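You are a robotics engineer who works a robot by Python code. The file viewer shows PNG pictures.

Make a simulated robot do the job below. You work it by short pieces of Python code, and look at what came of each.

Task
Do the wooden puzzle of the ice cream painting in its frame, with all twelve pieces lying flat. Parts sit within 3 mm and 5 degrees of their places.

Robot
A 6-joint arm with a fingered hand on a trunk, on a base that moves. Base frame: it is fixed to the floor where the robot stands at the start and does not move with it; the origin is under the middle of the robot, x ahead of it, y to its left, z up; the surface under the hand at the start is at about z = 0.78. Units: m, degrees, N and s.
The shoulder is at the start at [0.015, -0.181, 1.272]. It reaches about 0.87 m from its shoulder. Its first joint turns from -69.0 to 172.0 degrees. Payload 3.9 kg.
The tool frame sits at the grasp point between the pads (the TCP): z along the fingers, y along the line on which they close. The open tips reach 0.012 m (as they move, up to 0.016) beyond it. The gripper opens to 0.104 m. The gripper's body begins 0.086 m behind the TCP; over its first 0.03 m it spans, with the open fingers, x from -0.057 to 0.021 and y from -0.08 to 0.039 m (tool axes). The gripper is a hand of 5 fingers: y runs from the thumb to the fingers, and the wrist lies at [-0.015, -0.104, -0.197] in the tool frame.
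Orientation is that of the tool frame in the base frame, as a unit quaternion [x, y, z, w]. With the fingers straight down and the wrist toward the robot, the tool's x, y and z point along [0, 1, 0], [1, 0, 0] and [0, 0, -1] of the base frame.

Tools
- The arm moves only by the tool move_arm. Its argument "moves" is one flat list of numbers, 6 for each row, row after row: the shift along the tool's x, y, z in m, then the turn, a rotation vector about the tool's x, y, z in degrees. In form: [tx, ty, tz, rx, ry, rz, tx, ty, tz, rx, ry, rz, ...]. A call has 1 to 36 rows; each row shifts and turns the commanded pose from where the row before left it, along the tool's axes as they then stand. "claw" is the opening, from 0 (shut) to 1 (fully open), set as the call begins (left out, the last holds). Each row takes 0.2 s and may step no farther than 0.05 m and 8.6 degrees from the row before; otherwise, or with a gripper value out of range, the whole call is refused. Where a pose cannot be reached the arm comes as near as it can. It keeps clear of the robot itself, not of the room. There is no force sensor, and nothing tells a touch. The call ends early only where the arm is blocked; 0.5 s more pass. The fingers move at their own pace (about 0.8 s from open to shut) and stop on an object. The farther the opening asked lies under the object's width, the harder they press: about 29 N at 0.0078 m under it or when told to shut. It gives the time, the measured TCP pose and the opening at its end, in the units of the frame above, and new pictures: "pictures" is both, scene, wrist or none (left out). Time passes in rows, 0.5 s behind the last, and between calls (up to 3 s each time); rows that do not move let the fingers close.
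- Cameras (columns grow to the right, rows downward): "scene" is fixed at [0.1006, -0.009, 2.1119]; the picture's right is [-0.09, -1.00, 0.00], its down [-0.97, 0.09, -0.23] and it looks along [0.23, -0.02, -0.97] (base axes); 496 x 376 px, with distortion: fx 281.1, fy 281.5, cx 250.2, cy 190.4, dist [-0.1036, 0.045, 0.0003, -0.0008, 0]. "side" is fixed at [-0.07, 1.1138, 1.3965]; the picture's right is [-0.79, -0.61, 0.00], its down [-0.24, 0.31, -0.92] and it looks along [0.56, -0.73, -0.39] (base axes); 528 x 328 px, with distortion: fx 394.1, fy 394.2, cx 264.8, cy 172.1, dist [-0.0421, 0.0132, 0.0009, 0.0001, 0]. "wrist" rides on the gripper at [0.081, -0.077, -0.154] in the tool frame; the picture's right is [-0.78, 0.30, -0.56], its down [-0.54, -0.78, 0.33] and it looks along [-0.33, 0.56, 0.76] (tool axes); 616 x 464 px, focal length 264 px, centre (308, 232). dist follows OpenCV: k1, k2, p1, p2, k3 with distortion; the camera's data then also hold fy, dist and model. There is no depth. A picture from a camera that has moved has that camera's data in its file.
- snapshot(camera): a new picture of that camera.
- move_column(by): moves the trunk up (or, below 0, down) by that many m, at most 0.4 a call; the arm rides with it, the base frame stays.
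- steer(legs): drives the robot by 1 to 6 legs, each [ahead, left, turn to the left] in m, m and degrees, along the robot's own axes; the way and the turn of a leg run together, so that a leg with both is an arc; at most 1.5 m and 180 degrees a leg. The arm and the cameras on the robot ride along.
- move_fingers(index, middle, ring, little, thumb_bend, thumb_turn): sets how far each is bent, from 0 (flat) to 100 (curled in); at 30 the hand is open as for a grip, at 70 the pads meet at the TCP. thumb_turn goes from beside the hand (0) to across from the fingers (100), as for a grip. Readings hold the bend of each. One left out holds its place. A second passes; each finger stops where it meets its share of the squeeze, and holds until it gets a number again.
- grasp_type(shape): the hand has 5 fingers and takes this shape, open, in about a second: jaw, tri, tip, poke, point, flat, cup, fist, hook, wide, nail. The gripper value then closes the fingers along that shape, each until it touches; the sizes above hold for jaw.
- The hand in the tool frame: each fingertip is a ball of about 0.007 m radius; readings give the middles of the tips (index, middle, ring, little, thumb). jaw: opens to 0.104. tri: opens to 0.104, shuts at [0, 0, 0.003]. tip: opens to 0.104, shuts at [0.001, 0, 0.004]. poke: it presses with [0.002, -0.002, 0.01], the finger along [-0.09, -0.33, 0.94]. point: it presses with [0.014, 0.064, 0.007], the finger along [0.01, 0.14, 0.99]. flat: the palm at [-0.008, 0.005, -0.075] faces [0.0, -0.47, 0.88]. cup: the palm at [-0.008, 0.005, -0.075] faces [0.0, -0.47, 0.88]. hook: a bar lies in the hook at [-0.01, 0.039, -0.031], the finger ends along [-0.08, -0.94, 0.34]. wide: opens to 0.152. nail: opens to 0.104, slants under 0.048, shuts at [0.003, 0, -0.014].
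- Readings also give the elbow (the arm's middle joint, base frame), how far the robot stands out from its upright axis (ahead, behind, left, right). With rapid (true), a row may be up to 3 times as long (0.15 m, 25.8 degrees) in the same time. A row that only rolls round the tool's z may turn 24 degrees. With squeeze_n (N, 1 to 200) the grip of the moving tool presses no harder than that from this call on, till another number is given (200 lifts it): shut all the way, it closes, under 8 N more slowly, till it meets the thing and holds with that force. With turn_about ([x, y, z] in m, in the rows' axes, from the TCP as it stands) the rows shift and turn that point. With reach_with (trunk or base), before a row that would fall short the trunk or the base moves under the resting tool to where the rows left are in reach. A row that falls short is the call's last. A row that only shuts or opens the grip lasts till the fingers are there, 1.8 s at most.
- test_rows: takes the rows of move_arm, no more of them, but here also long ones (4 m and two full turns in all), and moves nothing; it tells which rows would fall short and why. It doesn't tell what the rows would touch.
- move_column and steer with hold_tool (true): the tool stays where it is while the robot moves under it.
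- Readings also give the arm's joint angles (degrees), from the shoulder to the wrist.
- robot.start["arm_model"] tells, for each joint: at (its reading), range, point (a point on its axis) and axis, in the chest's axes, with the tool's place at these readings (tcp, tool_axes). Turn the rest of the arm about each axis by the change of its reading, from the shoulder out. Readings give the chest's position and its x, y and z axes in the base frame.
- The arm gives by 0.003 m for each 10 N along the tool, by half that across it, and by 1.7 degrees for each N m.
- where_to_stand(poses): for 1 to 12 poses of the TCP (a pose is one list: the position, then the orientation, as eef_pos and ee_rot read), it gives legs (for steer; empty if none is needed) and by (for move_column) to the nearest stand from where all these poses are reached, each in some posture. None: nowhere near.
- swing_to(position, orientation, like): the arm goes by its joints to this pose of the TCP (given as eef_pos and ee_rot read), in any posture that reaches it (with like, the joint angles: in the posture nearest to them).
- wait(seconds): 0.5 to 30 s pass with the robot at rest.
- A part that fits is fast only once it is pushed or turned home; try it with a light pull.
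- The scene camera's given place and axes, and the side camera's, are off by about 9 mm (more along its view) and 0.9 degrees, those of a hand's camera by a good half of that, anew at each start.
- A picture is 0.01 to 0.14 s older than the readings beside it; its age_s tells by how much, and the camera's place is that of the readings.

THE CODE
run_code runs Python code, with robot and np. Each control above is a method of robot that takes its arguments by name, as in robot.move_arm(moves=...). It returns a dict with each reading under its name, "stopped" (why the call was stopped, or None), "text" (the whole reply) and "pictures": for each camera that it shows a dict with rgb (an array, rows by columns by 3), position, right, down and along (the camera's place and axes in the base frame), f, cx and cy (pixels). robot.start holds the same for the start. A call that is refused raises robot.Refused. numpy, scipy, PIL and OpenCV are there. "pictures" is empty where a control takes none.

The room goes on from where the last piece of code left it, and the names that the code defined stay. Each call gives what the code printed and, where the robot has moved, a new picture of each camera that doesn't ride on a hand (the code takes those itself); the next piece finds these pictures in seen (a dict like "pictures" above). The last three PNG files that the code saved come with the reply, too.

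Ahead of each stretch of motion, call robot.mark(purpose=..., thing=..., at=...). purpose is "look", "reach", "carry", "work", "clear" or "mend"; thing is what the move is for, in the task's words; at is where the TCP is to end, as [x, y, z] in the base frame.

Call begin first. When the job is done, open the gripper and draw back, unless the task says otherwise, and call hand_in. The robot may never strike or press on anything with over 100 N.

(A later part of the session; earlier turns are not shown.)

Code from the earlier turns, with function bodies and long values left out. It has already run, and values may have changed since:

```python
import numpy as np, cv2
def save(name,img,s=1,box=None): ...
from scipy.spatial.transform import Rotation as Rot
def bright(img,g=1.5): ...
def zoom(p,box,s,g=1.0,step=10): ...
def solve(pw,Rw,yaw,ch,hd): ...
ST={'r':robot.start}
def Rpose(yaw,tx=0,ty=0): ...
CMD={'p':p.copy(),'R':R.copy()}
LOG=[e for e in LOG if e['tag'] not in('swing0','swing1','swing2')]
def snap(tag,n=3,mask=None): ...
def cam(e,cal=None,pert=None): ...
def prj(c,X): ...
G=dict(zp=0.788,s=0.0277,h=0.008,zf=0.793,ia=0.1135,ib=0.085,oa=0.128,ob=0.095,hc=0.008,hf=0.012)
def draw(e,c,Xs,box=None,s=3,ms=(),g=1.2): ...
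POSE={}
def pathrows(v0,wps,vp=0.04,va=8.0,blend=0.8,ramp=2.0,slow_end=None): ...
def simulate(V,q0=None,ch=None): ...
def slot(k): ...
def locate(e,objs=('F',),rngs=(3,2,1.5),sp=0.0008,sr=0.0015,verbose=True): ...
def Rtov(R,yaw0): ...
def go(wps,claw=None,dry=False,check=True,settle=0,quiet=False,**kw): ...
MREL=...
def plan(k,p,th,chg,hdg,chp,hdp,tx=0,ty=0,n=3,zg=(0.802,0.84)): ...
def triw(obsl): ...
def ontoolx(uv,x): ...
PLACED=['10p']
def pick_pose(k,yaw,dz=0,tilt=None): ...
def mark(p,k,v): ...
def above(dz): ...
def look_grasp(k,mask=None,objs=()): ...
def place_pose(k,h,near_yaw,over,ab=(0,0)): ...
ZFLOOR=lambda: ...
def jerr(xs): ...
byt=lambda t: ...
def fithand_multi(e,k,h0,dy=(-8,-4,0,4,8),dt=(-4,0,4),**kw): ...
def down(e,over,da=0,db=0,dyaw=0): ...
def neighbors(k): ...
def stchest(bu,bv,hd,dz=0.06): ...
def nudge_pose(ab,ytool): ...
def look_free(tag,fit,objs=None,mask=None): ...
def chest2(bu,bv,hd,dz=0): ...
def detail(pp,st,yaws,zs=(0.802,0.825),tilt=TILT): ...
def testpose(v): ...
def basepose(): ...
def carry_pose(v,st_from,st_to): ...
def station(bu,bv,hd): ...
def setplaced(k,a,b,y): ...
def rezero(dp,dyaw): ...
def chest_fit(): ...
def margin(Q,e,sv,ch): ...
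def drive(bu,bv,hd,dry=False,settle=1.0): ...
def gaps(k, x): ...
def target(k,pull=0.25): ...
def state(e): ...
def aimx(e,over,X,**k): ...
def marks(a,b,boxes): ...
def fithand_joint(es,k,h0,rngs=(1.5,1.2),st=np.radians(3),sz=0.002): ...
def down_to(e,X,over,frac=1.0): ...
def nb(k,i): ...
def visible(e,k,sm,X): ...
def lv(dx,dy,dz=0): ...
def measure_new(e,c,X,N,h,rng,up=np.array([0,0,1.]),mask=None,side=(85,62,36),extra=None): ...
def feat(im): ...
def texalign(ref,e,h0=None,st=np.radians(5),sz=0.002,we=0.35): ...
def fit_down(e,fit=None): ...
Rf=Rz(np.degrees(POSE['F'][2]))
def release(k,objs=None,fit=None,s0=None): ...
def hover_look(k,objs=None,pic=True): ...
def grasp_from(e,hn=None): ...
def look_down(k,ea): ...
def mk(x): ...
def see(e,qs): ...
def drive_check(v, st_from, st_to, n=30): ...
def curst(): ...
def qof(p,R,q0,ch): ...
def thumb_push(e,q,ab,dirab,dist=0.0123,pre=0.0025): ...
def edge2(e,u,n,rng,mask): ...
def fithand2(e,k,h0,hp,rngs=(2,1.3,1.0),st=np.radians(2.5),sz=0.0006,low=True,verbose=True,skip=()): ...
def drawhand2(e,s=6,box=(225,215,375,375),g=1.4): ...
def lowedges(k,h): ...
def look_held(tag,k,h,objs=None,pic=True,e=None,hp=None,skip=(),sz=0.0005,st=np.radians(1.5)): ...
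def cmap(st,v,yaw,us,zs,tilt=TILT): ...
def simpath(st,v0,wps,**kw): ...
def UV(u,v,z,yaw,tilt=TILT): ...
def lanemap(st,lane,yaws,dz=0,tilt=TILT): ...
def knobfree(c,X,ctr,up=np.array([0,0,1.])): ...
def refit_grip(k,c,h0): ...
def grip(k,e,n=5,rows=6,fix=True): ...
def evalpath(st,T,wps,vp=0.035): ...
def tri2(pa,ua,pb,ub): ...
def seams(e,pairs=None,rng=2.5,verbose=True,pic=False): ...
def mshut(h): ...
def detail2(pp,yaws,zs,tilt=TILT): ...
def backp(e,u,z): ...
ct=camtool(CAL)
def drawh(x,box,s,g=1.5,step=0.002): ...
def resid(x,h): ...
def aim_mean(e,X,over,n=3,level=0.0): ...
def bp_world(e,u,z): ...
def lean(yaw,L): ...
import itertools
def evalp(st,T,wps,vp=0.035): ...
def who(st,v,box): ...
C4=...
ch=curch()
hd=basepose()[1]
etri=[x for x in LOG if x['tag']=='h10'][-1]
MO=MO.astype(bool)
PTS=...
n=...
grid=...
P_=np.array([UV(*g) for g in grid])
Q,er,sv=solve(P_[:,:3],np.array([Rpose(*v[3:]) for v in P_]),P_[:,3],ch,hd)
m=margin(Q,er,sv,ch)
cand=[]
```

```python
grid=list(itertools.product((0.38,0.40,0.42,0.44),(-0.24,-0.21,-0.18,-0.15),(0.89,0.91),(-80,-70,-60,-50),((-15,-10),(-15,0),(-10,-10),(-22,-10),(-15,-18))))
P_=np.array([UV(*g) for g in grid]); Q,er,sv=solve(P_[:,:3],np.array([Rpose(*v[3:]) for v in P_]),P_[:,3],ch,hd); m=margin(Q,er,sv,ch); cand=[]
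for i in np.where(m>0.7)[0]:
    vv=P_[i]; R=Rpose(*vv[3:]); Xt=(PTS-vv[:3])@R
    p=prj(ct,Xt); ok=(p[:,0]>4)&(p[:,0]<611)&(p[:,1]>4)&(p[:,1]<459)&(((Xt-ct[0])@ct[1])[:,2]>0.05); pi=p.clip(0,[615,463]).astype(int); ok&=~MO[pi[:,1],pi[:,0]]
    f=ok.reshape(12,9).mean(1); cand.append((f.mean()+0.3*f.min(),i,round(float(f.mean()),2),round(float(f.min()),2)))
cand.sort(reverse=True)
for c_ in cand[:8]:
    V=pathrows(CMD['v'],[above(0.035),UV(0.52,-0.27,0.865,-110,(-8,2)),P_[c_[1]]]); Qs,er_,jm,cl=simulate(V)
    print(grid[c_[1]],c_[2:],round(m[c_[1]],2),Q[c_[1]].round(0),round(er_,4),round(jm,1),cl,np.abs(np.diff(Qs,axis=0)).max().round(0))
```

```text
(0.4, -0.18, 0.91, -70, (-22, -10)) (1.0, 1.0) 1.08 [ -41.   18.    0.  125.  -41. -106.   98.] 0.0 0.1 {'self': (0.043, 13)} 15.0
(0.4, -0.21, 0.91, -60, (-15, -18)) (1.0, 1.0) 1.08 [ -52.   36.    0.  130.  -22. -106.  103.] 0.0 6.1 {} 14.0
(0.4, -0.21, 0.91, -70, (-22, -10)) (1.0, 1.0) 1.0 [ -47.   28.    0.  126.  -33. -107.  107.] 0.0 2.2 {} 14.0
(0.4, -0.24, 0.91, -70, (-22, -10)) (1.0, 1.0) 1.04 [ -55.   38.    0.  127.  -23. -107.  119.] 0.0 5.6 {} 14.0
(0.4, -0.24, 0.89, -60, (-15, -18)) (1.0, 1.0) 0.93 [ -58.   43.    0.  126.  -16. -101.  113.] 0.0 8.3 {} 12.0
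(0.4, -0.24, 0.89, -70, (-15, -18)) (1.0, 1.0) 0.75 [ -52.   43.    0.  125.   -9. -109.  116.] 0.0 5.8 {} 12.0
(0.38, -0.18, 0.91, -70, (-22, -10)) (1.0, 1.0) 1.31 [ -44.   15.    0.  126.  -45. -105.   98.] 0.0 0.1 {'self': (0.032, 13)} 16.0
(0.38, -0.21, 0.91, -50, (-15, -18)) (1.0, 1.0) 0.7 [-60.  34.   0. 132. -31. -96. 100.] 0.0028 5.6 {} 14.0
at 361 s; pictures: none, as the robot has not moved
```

```python
fin=UV(0.40,-0.21,0.90,-62,(-17,-14)); up=above(0.035)
best=None
for mid in [UV(0.53,-0.28,0.85,-105,(-5,4)),UV(0.52,-0.30,0.85,-100,(-5,4)),UV(0.50,-0.29,0.855,-100,(-8,4)),UV(0.53,-0.30,0.855,-95,(-8,0))]:
    V=pathrows(CMD['v'],[up,mid,fin]); Qs,er_,jm,cl=simulate(V); dq=np.abs(np.diff(Qs,axis=0)).max(); print(round(er_,4),round(jm,1),cl,dq.round(0))
    if er_<5e-4 and (best is None or jm-0.3*dq>best[0]): best=(jm-0.3*dq,mid)
mark('clear','02',fin)
go([up],vp=0.02,ramp=1.0,quiet=True)
go([best[1],fin],claw=1.0,settle=2)
ef=snap('final',n=5,mask=MO); ef['placed']=list(PLACED); ef['pert'][:3]=0.5*(ef['pe']-[0,0,0.0007]-ef['p'])
save('b.png',draw(ef,cam(ef),[],(0,0,616,464),3,g=1.3))
```

```text
0.0 9.8 {} 14.0
0.0344 -23.3 {} 12.0
0.004 5.0 {} 17.0
0.0022 5.5 {} 17.0
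t 362.1 stop None p [0.4982, -0.4223, 0.8443] uv [ 0.5616 -0.3333  0.8443] yaw -149.0 z [-0.014 -0.118 -0.993] w 0.0227 q [-9.5, 54.4, 0.0, 70.7, 39.5, -106.8, 160.7] trunk [-0.432, 0.026] base [0.0859, 0.1129, 26.0]
  meas-cmd mm [4.  0.3 6.9] deg [-0.54 -0.36  0.46]
rows 16 ikerr 0.0000 jm 9.6 {} qend [ -51.   32.    0.  127.  -27. -103.  105.] maxdq 14.0
t 365.0 stop None p [0.4375, -0.3318, 0.8736] uv [ 0.4867 -0.2542  0.8736] yaw -88.9 z [-0.04  -0.17  -0.985] w 0.0971 q [-60.5, 79.6, 0.0, 119.4, 30.1, -89.8, 163.7] trunk [-0.432, 0.026] base [0.0859, 0.1129, 26.0]
  meas-cmd mm [ 78.1 -58.  -26.4] deg [ 10.02  -9.34 -26.14]
at 366 s; pictures: scene, side, b.png
```

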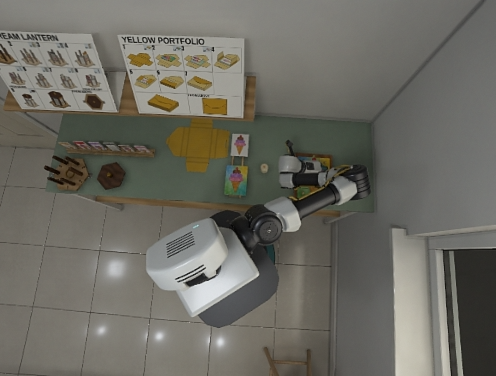

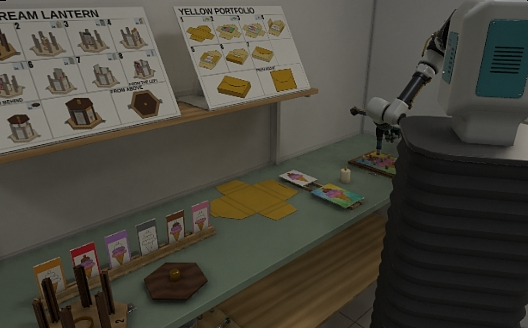

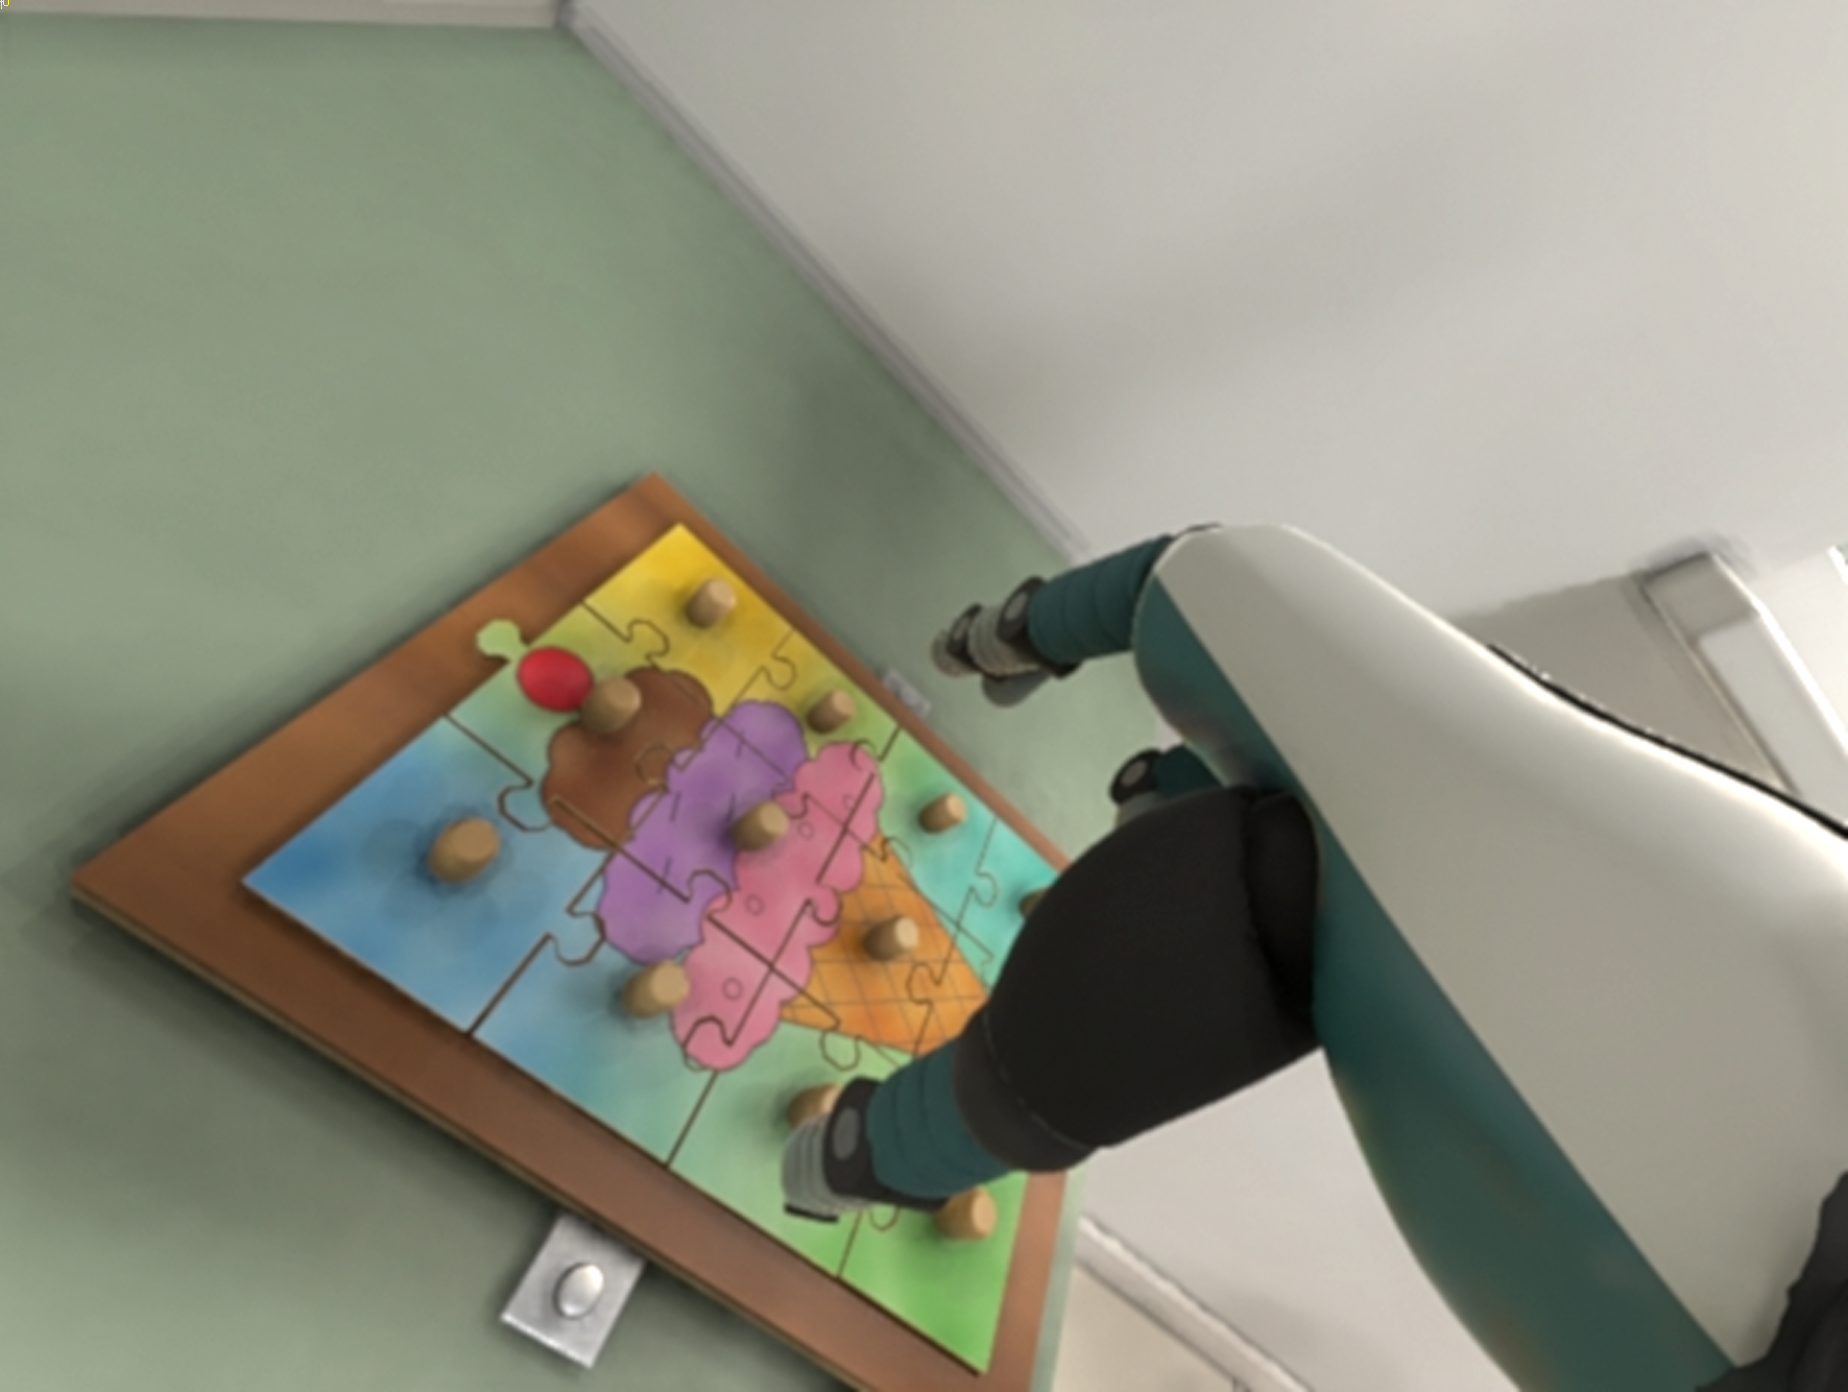

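```python
print(ST['r']['text'])
r=ST['r']; Rn=Rot.from_quat(r['ee_rot']).as_matrix(); vn=np.r_[r['eef_pos'],Rtov(Rn,-89)]; CMD.update(v=vn,p=vn[:3].copy(),R=Rpose(*vn[3:])); print(vn)
MF=MO.astype(np.uint8); cv2.fillPoly(MF,[np.array([(256,380),(280,355),(320,342),(340,300),(420,260),(440,350),(345,395),(310,408),(258,412)],np.int32),np.array([(305,210),(340,185),(400,170),(400,240),(325,240)],np.int32)],1)
ef['mask']=MF.astype(bool); ef['maskF']=ef['mask']; ef['cmd']=dict(CMD)
locate(ef,['F']); o=see(ef,PLACED); seams(ef)
print({q:o[q].round(1).tolist() for q in o})
```

```text
time: 365.0
eef_pos: [0.4375, -0.3318, 0.8736]
ee_rot: [0.996, 0.008, -0.021, 0.085]
gripper_width: 0.0971
shape: tri
bend: [31.0, 30.0, 95.0, 96.0, 34.0, 97.0]
fingertips: [[0.0087, 0.057, 0.0031], [-0.0086, 0.0589, 0.0042], [-0.0253, -0.0065, -0.0566], [-0.036, -0.0085, -0.062], [0.0005, -0.0589, 0.0029]]
joint angles: [-60.5, 79.6, 0.0, 119.4, 30.1, -89.8, 163.7]
elbow: [0.2785, -0.3568, 1.2748]
out of reach, approached as far as the arm can: row 10 (row 10: the arm can't take that pose from this posture; short by 0.026 m and 8.0 degrees)
joints allow a turn about the tool's z of: [0.0, 0.0]
trunk travel left (down, up): [-0.432, 0.026]
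robot x, y, heading: [0.0859, 0.1129, 26.0]
stands out: [0.284, 0.316, 0.288, 0.619]
chest position: [0.0576, 0.0924, 1.3289]
chest axes: [[0.899, 0.438, -0.0018], [-0.438, 0.899, 0.004], [0.0033, -0.0029, 1.0]]
[  0.4375      -0.3318       0.8736     -89.07960566  -9.73434256  -2.48808008]
locate n 163 med 0.07 pert [-0.58  0.12 -0.54] [-0.1   0.01 -0.01] +- [0.14 0.08 0.1 ] true-cmd [-0.05  0.34 -0.91]
10p [-0.38  0.46  0.4 ] dz -0.00 +- [9.88 1.56 0.09 0.  ] n 50 med 0.02
01p [0.26 0.58 0.63] dz 0.00 +- [0.04 0.11 0.13 0.  ] n 59 med 0.04
11p [-0.3  -0.25  0.2 ] dz 0.00 +- [10.   10.   17.19  0.  ] n 0 med nan
21p [-0.5  0.5  0. ] dz 0.00 +- [10.   10.   17.19  0.  ] n 0 med nan
31p [-0.6  0.1  0. ] dz 0.00 +- [10.   10.   17.19  0.  ] n 0 med nan
20p [-0.35  0.35  0.69] dz -0.00 +- [9.89 1.51 0.12 0.  ] n 48 med 0.04
30p [-0.29 -0.29  0.01] dz -0.00 +- [0.06 0.03 0.12 0.  ] n 82 med 0.04
00p [ 0.25  0.88 -0.03] dz -0.00 +- [0.03 0.02 0.07 0.  ] n 100 med 0.02
22p [ 0.28  0.39 -0.13] dz 0.00 +- [10.   10.   17.19  0.  ] n 0 med nan
32p [ 0.92  0.5  -0.6 ] dz -0.00 +- [9.85 1.74 0.91 0.  ] n 23 med 0.01
12p [0.24 0.07 0.36] dz 0.00 +- [9.88 1.57 0.29 0.  ] n 38 med 0.02
02p [ 0.45  0.35 -0.13] dz 0.00 +- [0.04 0.08 0.14 0.  ] n 89 med 0.03
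seam 10 20 a t-16: -0.38 (dark 0.34, n17) t+16: -0.09 (dark 0.26, n17)
seam 10 11 b t-16: 0.17 (dark 0.43, n17) t+16: 0.42 (dark 0.33, n17)
seam 01 11 a t+14: 0.36 (dark 0.15, n3)
seam 01 02 b t-13: 0.24 (dark 0.30, n13) t+19: 0.56 (dark 0.38, n11)
seam 11 21 a t-16: -0.00 (dark 0.28, n17) t+16: -0.00 (dark 0.36, n17)
seam 11 12 b t-19: -0.00 (dark 0.16, n11) t+13: 0.24 (dark 0.19, n23)
seam 21 22 b t-10: 1.29 (dark 0.24, n17) t+20: 0.63 (dark 0.24, n10)
seam 20 30 a t-21: -0.36 (dark 0.25, n7)
seam 20 21 b t+15: 0.54 (dark 0.28, n20)
seam 00 10 a t-14: 0.07 (dark 0.35, n20) t+18: 0.08 (dark 0.31, n14)
seam 00 01 b t-19: 0.91 (dark 0.20, n10) t+15: 0.79 (dark 0.29, n20)
seam 22 32 a t-19: 0.51 (dark 0.21, n11) t+4: 0.53 (dark 0.18, n5)
seam 12 22 a t-14: 0.56 (dark 0.35, n20) t+18: 0.48 (dark 0.45, n12)
seam 02 12 a t-13: 0.59 (dark 0.20, n19) t+19: 0.63 (dark 0.12, n11)
{'10p': [-0.4, 0.5, 0.4], '01p': [0.3, 0.6, 0.6], '11p': [-0.3, -0.3, 0.2], '21p': [-0.5, 0.5, 0.0], '31p': [-0.6, 0.1, 0.0], '20p': [-0.3, 0.4, 0.7], '30p': [-0.3, -0.3, 0.0], '00p': [0.2, 0.9, -0.0], '22p': [0.3, 0.4, -0.1], '32p': [0.9, 0.5, -0.6], '12p': [0.2, 0.1, 0.4], '02p': [0.5, 0.4, -0.1]}
at 366 s; pictures: none, as the robot has not moved
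```

```python
for W in ([UV(0.46,-0.20,0.885,-76,(-15,-6)),UV(0.41,-0.18,0.905,-68,(-22,-10))],[UV(0.41,-0.18,0.905,-68,(-22,-10))]):
    V=go(W,dry=True,vp=0.03); Q,er,jm,cl=simulate(V); print(Q.round(0))
```

```text
rows 6 ikerr 0.0000 jm -29.3 {} qend [-90. 124.   0. 139.  38. -97. 201.] maxdq 10.0
would fall short: row 2, 3, 4, 5 (row 2: joint 1, 6 at its end (1 is at the shoulder); short by 0.018 m and 4.0 degrees; another posture of the arm reaches the last pose; with reach_with the robot looks for a place from which the rows are in reach)
fingertips at the last pose, as now bent (base frame): [[0.404, -0.291, 0.92], [0.389, -0.299, 0.923], [0.35, -0.224, 0.955], [0.339, -0.224, 0.962], [
[[-65.  86.   0. 120.  32. -87. 169.]
 [-73.  96.   0. 124.  33. -86. 177.]
 [-79. 107.   0. 129.  34. -88. 185.]
 [-84. 115.   0. 134.  35. -92. 192.]
 [-88. 121.   0. 138.  37. -96. 199.]
 [-90. 124.   0. 139.  38. -97. 201.]]
rows 6 ikerr 0.0000 jm -29.3 {} qend [-90. 124.   0. 139.  38. -97. 201.] maxdq 10.0
would fall short: row 2, 3, 4, 5, 6 (row 2: joint 1 at its end (1 is at the shoulder); short by 0.013 m and 3.0 degrees; another posture of the arm reaches the last pose; with reach_with the robot looks for a place from which the rows are in reach)
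fingertips at the last pose, as now bent (base frame): [[0.404, -0.291, 0.92], [0.388, -0.299, 0.923], [0.35, -0.224, 0.955], [0.339, -0.224, 0.962], [
[[-64.  84.   0. 120.  31. -88. 168.]
 [-71.  93.   0. 125.  32. -88. 175.]
 [-78. 102.   0. 130.  33. -91. 184.]
 [-84. 112.   0. 135.  35. -94. 192.]
 [-88. 121.   0. 138.  37. -96. 199.]
 [-90. 124.   0. 139.  38. -97. 201.]]
at 368 s; pictures: scene, side
```

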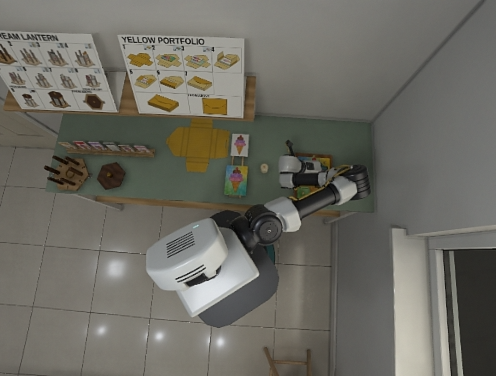

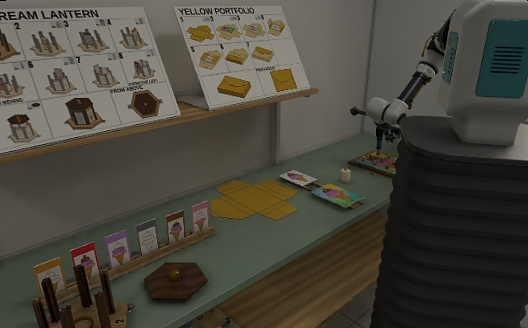

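```python
for W in ([UV(0.53,-0.15,0.91,-72,(-10,0))],[UV(0.52,-0.16,0.92,-75,(-10,5))],[UV(0.54,-0.17,0.92,-70,(-10,0))]):
    V=go(W,dry=True,vp=0.03); Q,er,jm,cl=simulate(V); print(Q.round(0))
```

```text
rows 6 ikerr 0.0000 jm -4.1 {'shelf': (0.048, 5)} qend [-67. 106.   0. 128.  33. -84. 176.] maxdq 6.0
would fall short: row 3, 5 (row 3: joint 1, 6 at its end (1 is at the shoulder); short by 0.011 m and 1.0 degrees; another posture of the arm reaches the last pose; with reach_with the robot looks for a place from which the rows are in reach)
fingertips at the last pose, as now bent (base frame): [[0.524, -0.286, 0.915], [0.507, -0.294, 0.914], [0.469, -0.227, 0.961], [0.458, -0.228, 0.967], [0.48
[[-63.  83.   0. 120.  31. -88. 166.]
 [-65.  89.   0. 122.  32. -86. 170.]
 [-66.  95.   0. 124.  33. -85. 173.]
 [-67. 101.   0. 126.  33. -85. 175.]
 [-67. 105.   0. 127.  33. -85. 176.]
 [-67. 106.   0. 128.  33. -84. 176.]]
rows 6 ikerr 0.0000 jm -1.3 {'shelf': (0.06, 5)} qend [-63.  94.   0. 130.  25. -91. 173.] maxdq 3.0
every row is in reach
fingertips at the last pose, as now bent (base frame): [[0.51, -0.296, 0.925], [0.493, -0.303, 0.923], [0.454, -0.235, 0.969], [0.442, -0.236, 0.974], [0.472, -0.187, 0.905]]
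[[-61.  81.   0. 120.  30. -89. 164.]
 [-62.  83.   0. 122.  29. -89. 167.]
 [-63.  87.   0. 125.  27. -90. 169.]
 [-63.  90.   0. 128.  26. -91. 171.]
 [-63.  93.   0. 130.  25. -91. 173.]
 [-63.  94.   0. 130.  25. -91. 173.]]
rows 6 ikerr 0.0000 jm 5.2 {'shelf': (0.051, 5)} qend [-59.  91.   0. 126.  25. -90. 160.] maxdq 3.0
every row is in reach
fingertips at the last pose, as now bent (base frame): [[0.532, -0.307, 0.925], [0.516, -0.315, 0.924], [0.475, -0.249, 0.972], [0.464, -0.251, 0.977], [0.485, -0.202, 0.905]]
[[-61.  81.   0. 119.  30. -89. 164.]
 [-61.  83.   0. 121.  29. -89. 163.]
 [-60.  86.   0. 123.  28. -90. 163.]
 [-60.  88.   0. 125.  26. -90. 161.]
 [-59.  90.   0. 126.  25. -90. 160.]
 [-59.  91.   0. 126.  25. -90. 160.]]
at 370 s; pictures: scene, side
```

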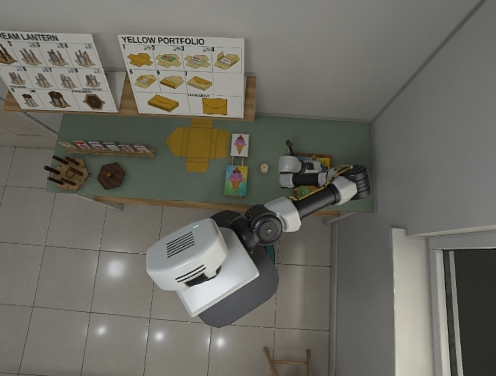

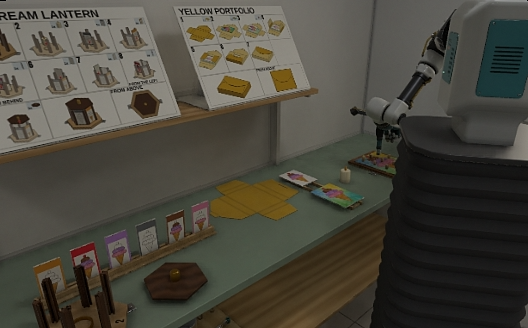

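```python
fin=UV(0.54,-0.17,0.92,-70,(-10,0)); mark('clear','02',fin)
go([fin],vp=0.03,settle=1)
ef2=snap('final2',n=5,mask=MF.astype(bool)); 
# rectified top view from the two last pictures
def rect(e):
    g=np.arange(-0.135,0.135,0.0003); a,b=np.meshgrid(g[::-1],g[::-1][100:-100],indexing='ij'); X=np.c_[a.ravel(),b.ravel(),np.zeros(a.size)]@Rf.T+np.r_[POSE['F'][:2],G['zq']]; u=prj(cam(e),X).astype(np.float32)
    return bright(cv2.remap(e['im'],u[:,0].reshape(a.shape),u[:,1].reshape(a.shape),cv2.INTER_CUBIC).clip(0,255).astype(np.uint8),1.3)
save('b.png',np.hstack([rect(ef),rect(ef2)]))
s0=robot.start['pictures']; n_sc=robot.snapshot(camera='scene')['pictures']['scene']; n_sd=robot.snapshot(camera='side')['pictures']['side']
save('c.png',np.vstack([zoom(p,(30,100,380,220),5,1.3,10000) for p in (s0['scene'],n_sc)]))
save('d.png',np.vstack([zoom(p,(0,130,440,328),4,1.6,10000) for p in (s0['side'],n_sd)]))
```

```text
rows 7 ikerr 0.0000 jm 5.2 {'shelf': (0.051, 5)} qend [-59.  91.   0. 126.  25. -90. 160.] maxdq 3.0
t 372.2 stop None p [0.5046, -0.2573, 0.9188] uv [ 0.5404 -0.1695  0.9188] yaw -69.9 z [ 0.056 -0.166 -0.985] w 0.0971 q [-60.1, 93.3, 0.0, 127.1, 26.5, -89.4, 162.4] trunk [-0.432, 0.026] base [0.0859, 0.1129, 26.0]
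  meas-cmd mm [ 0.5  0.4 -1.2] deg [-0.18  0.23  0.09]
at 374 s; pictures: scene, side, b.png, c.png, d.png
```

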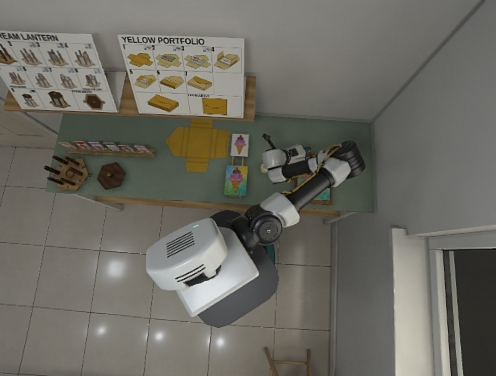

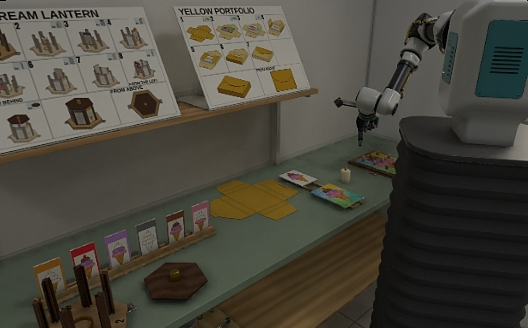

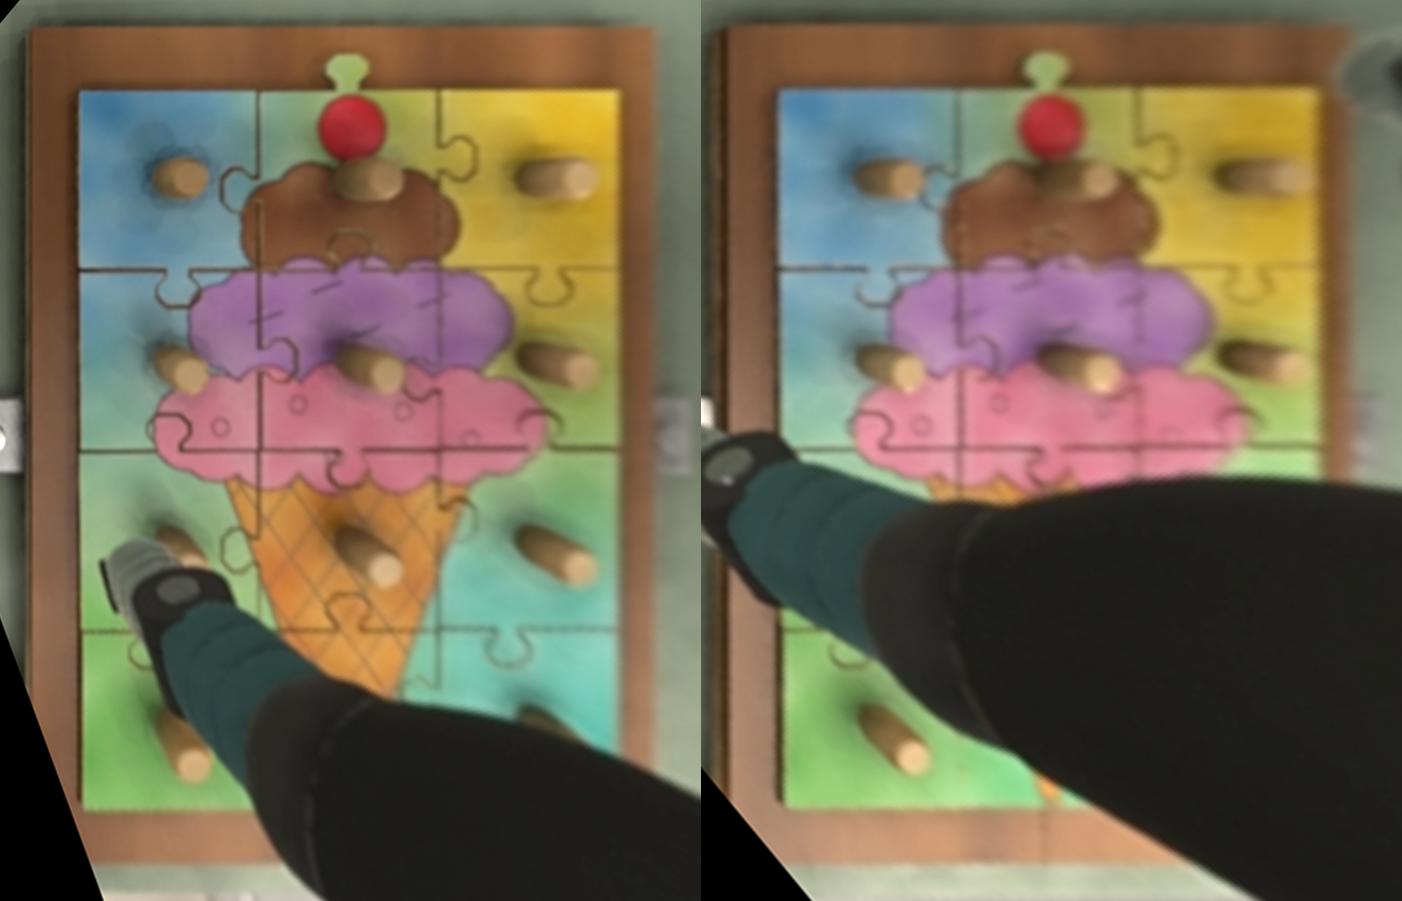

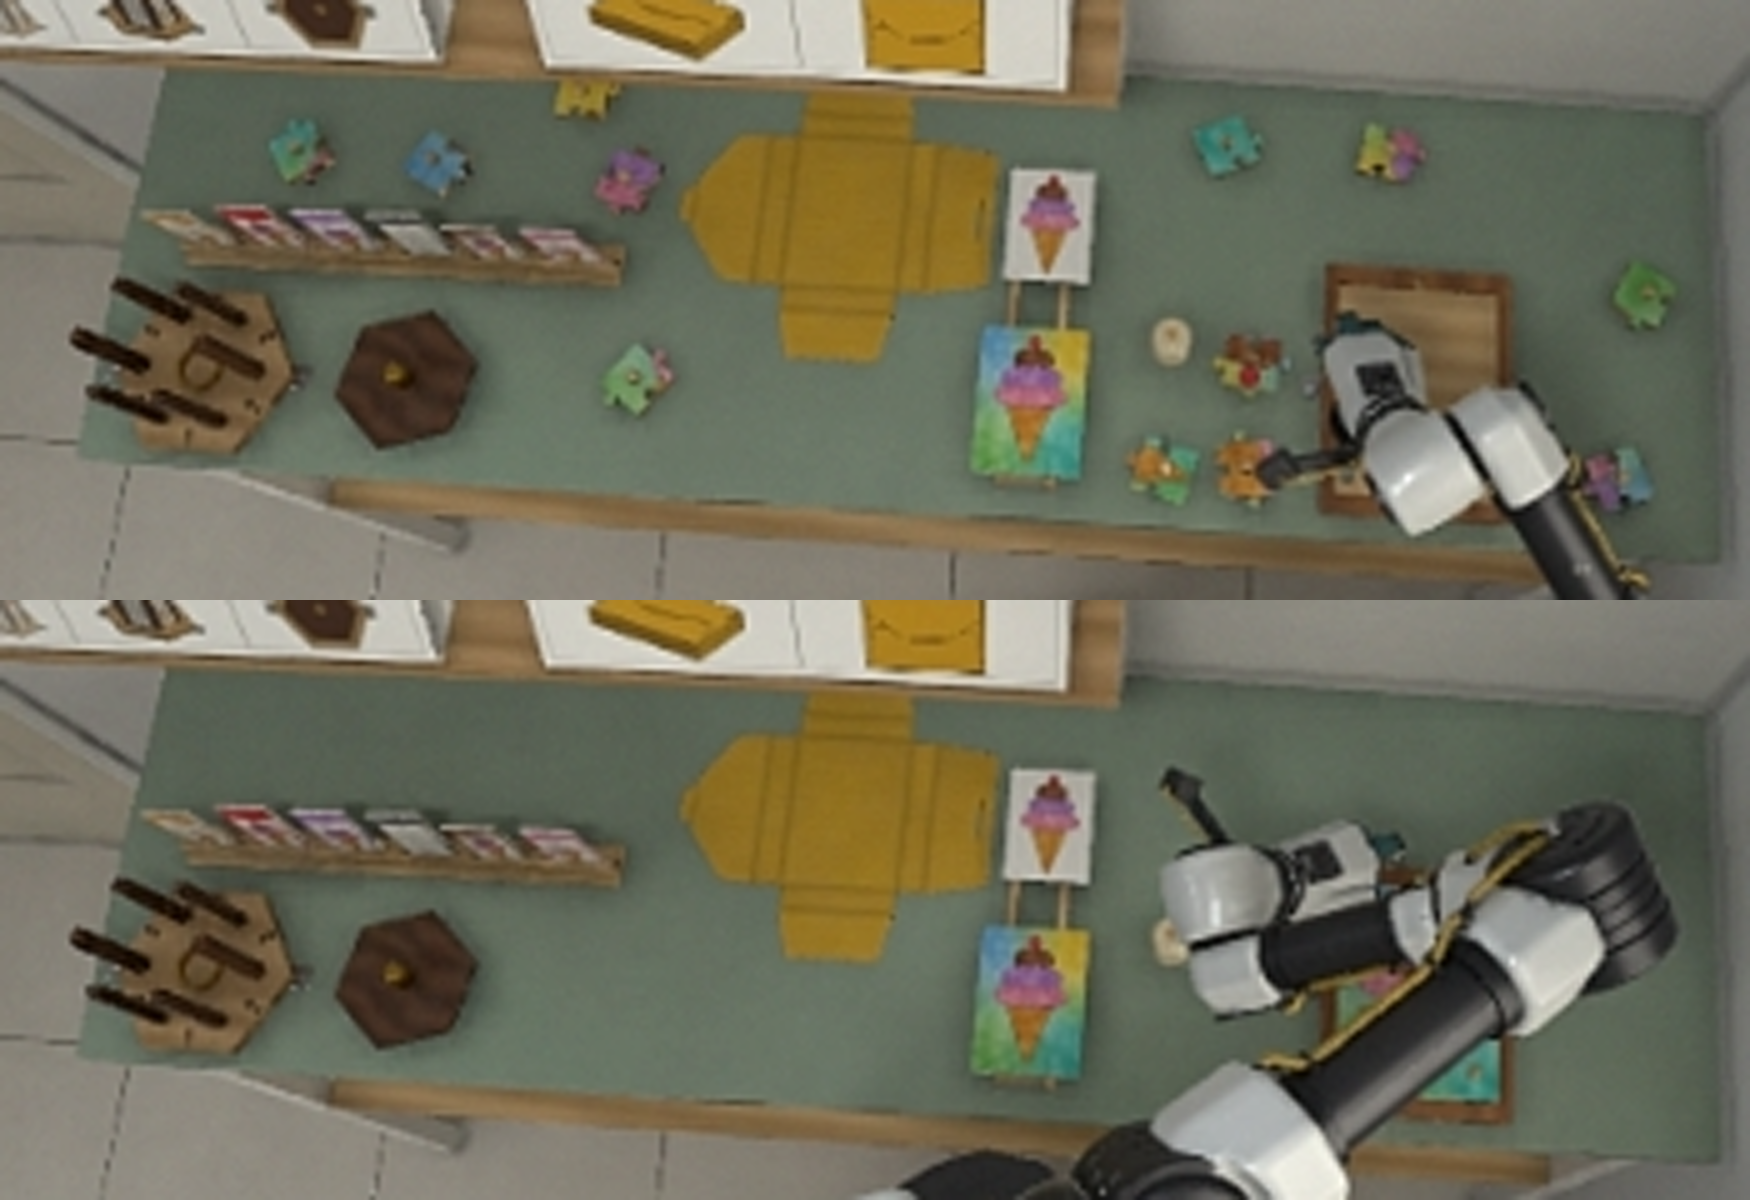

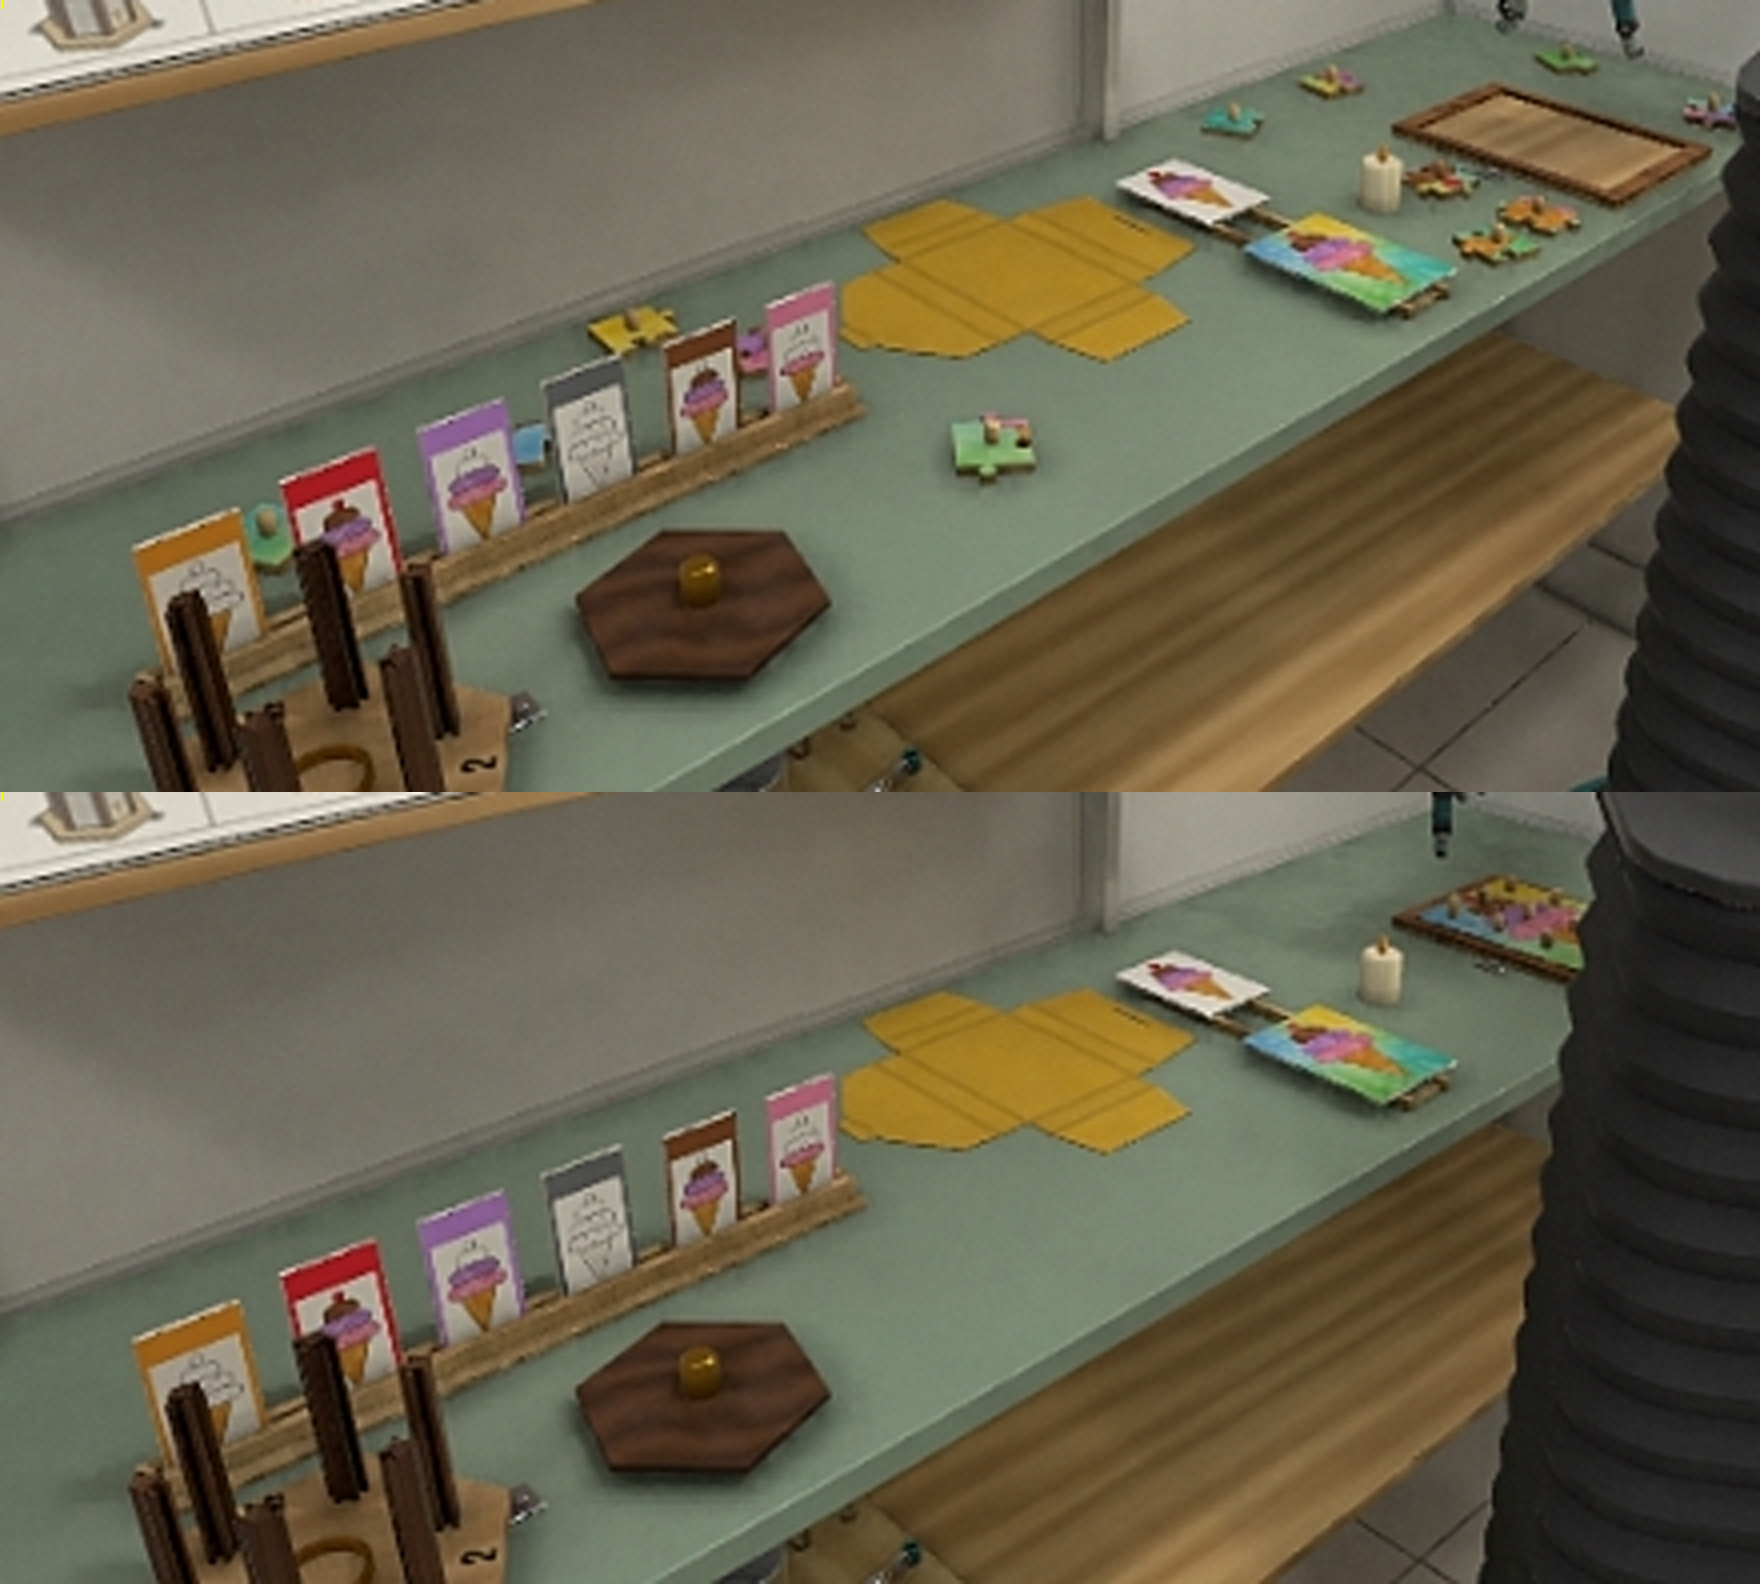

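Request:
hand_in()

```text
Handed in.
```

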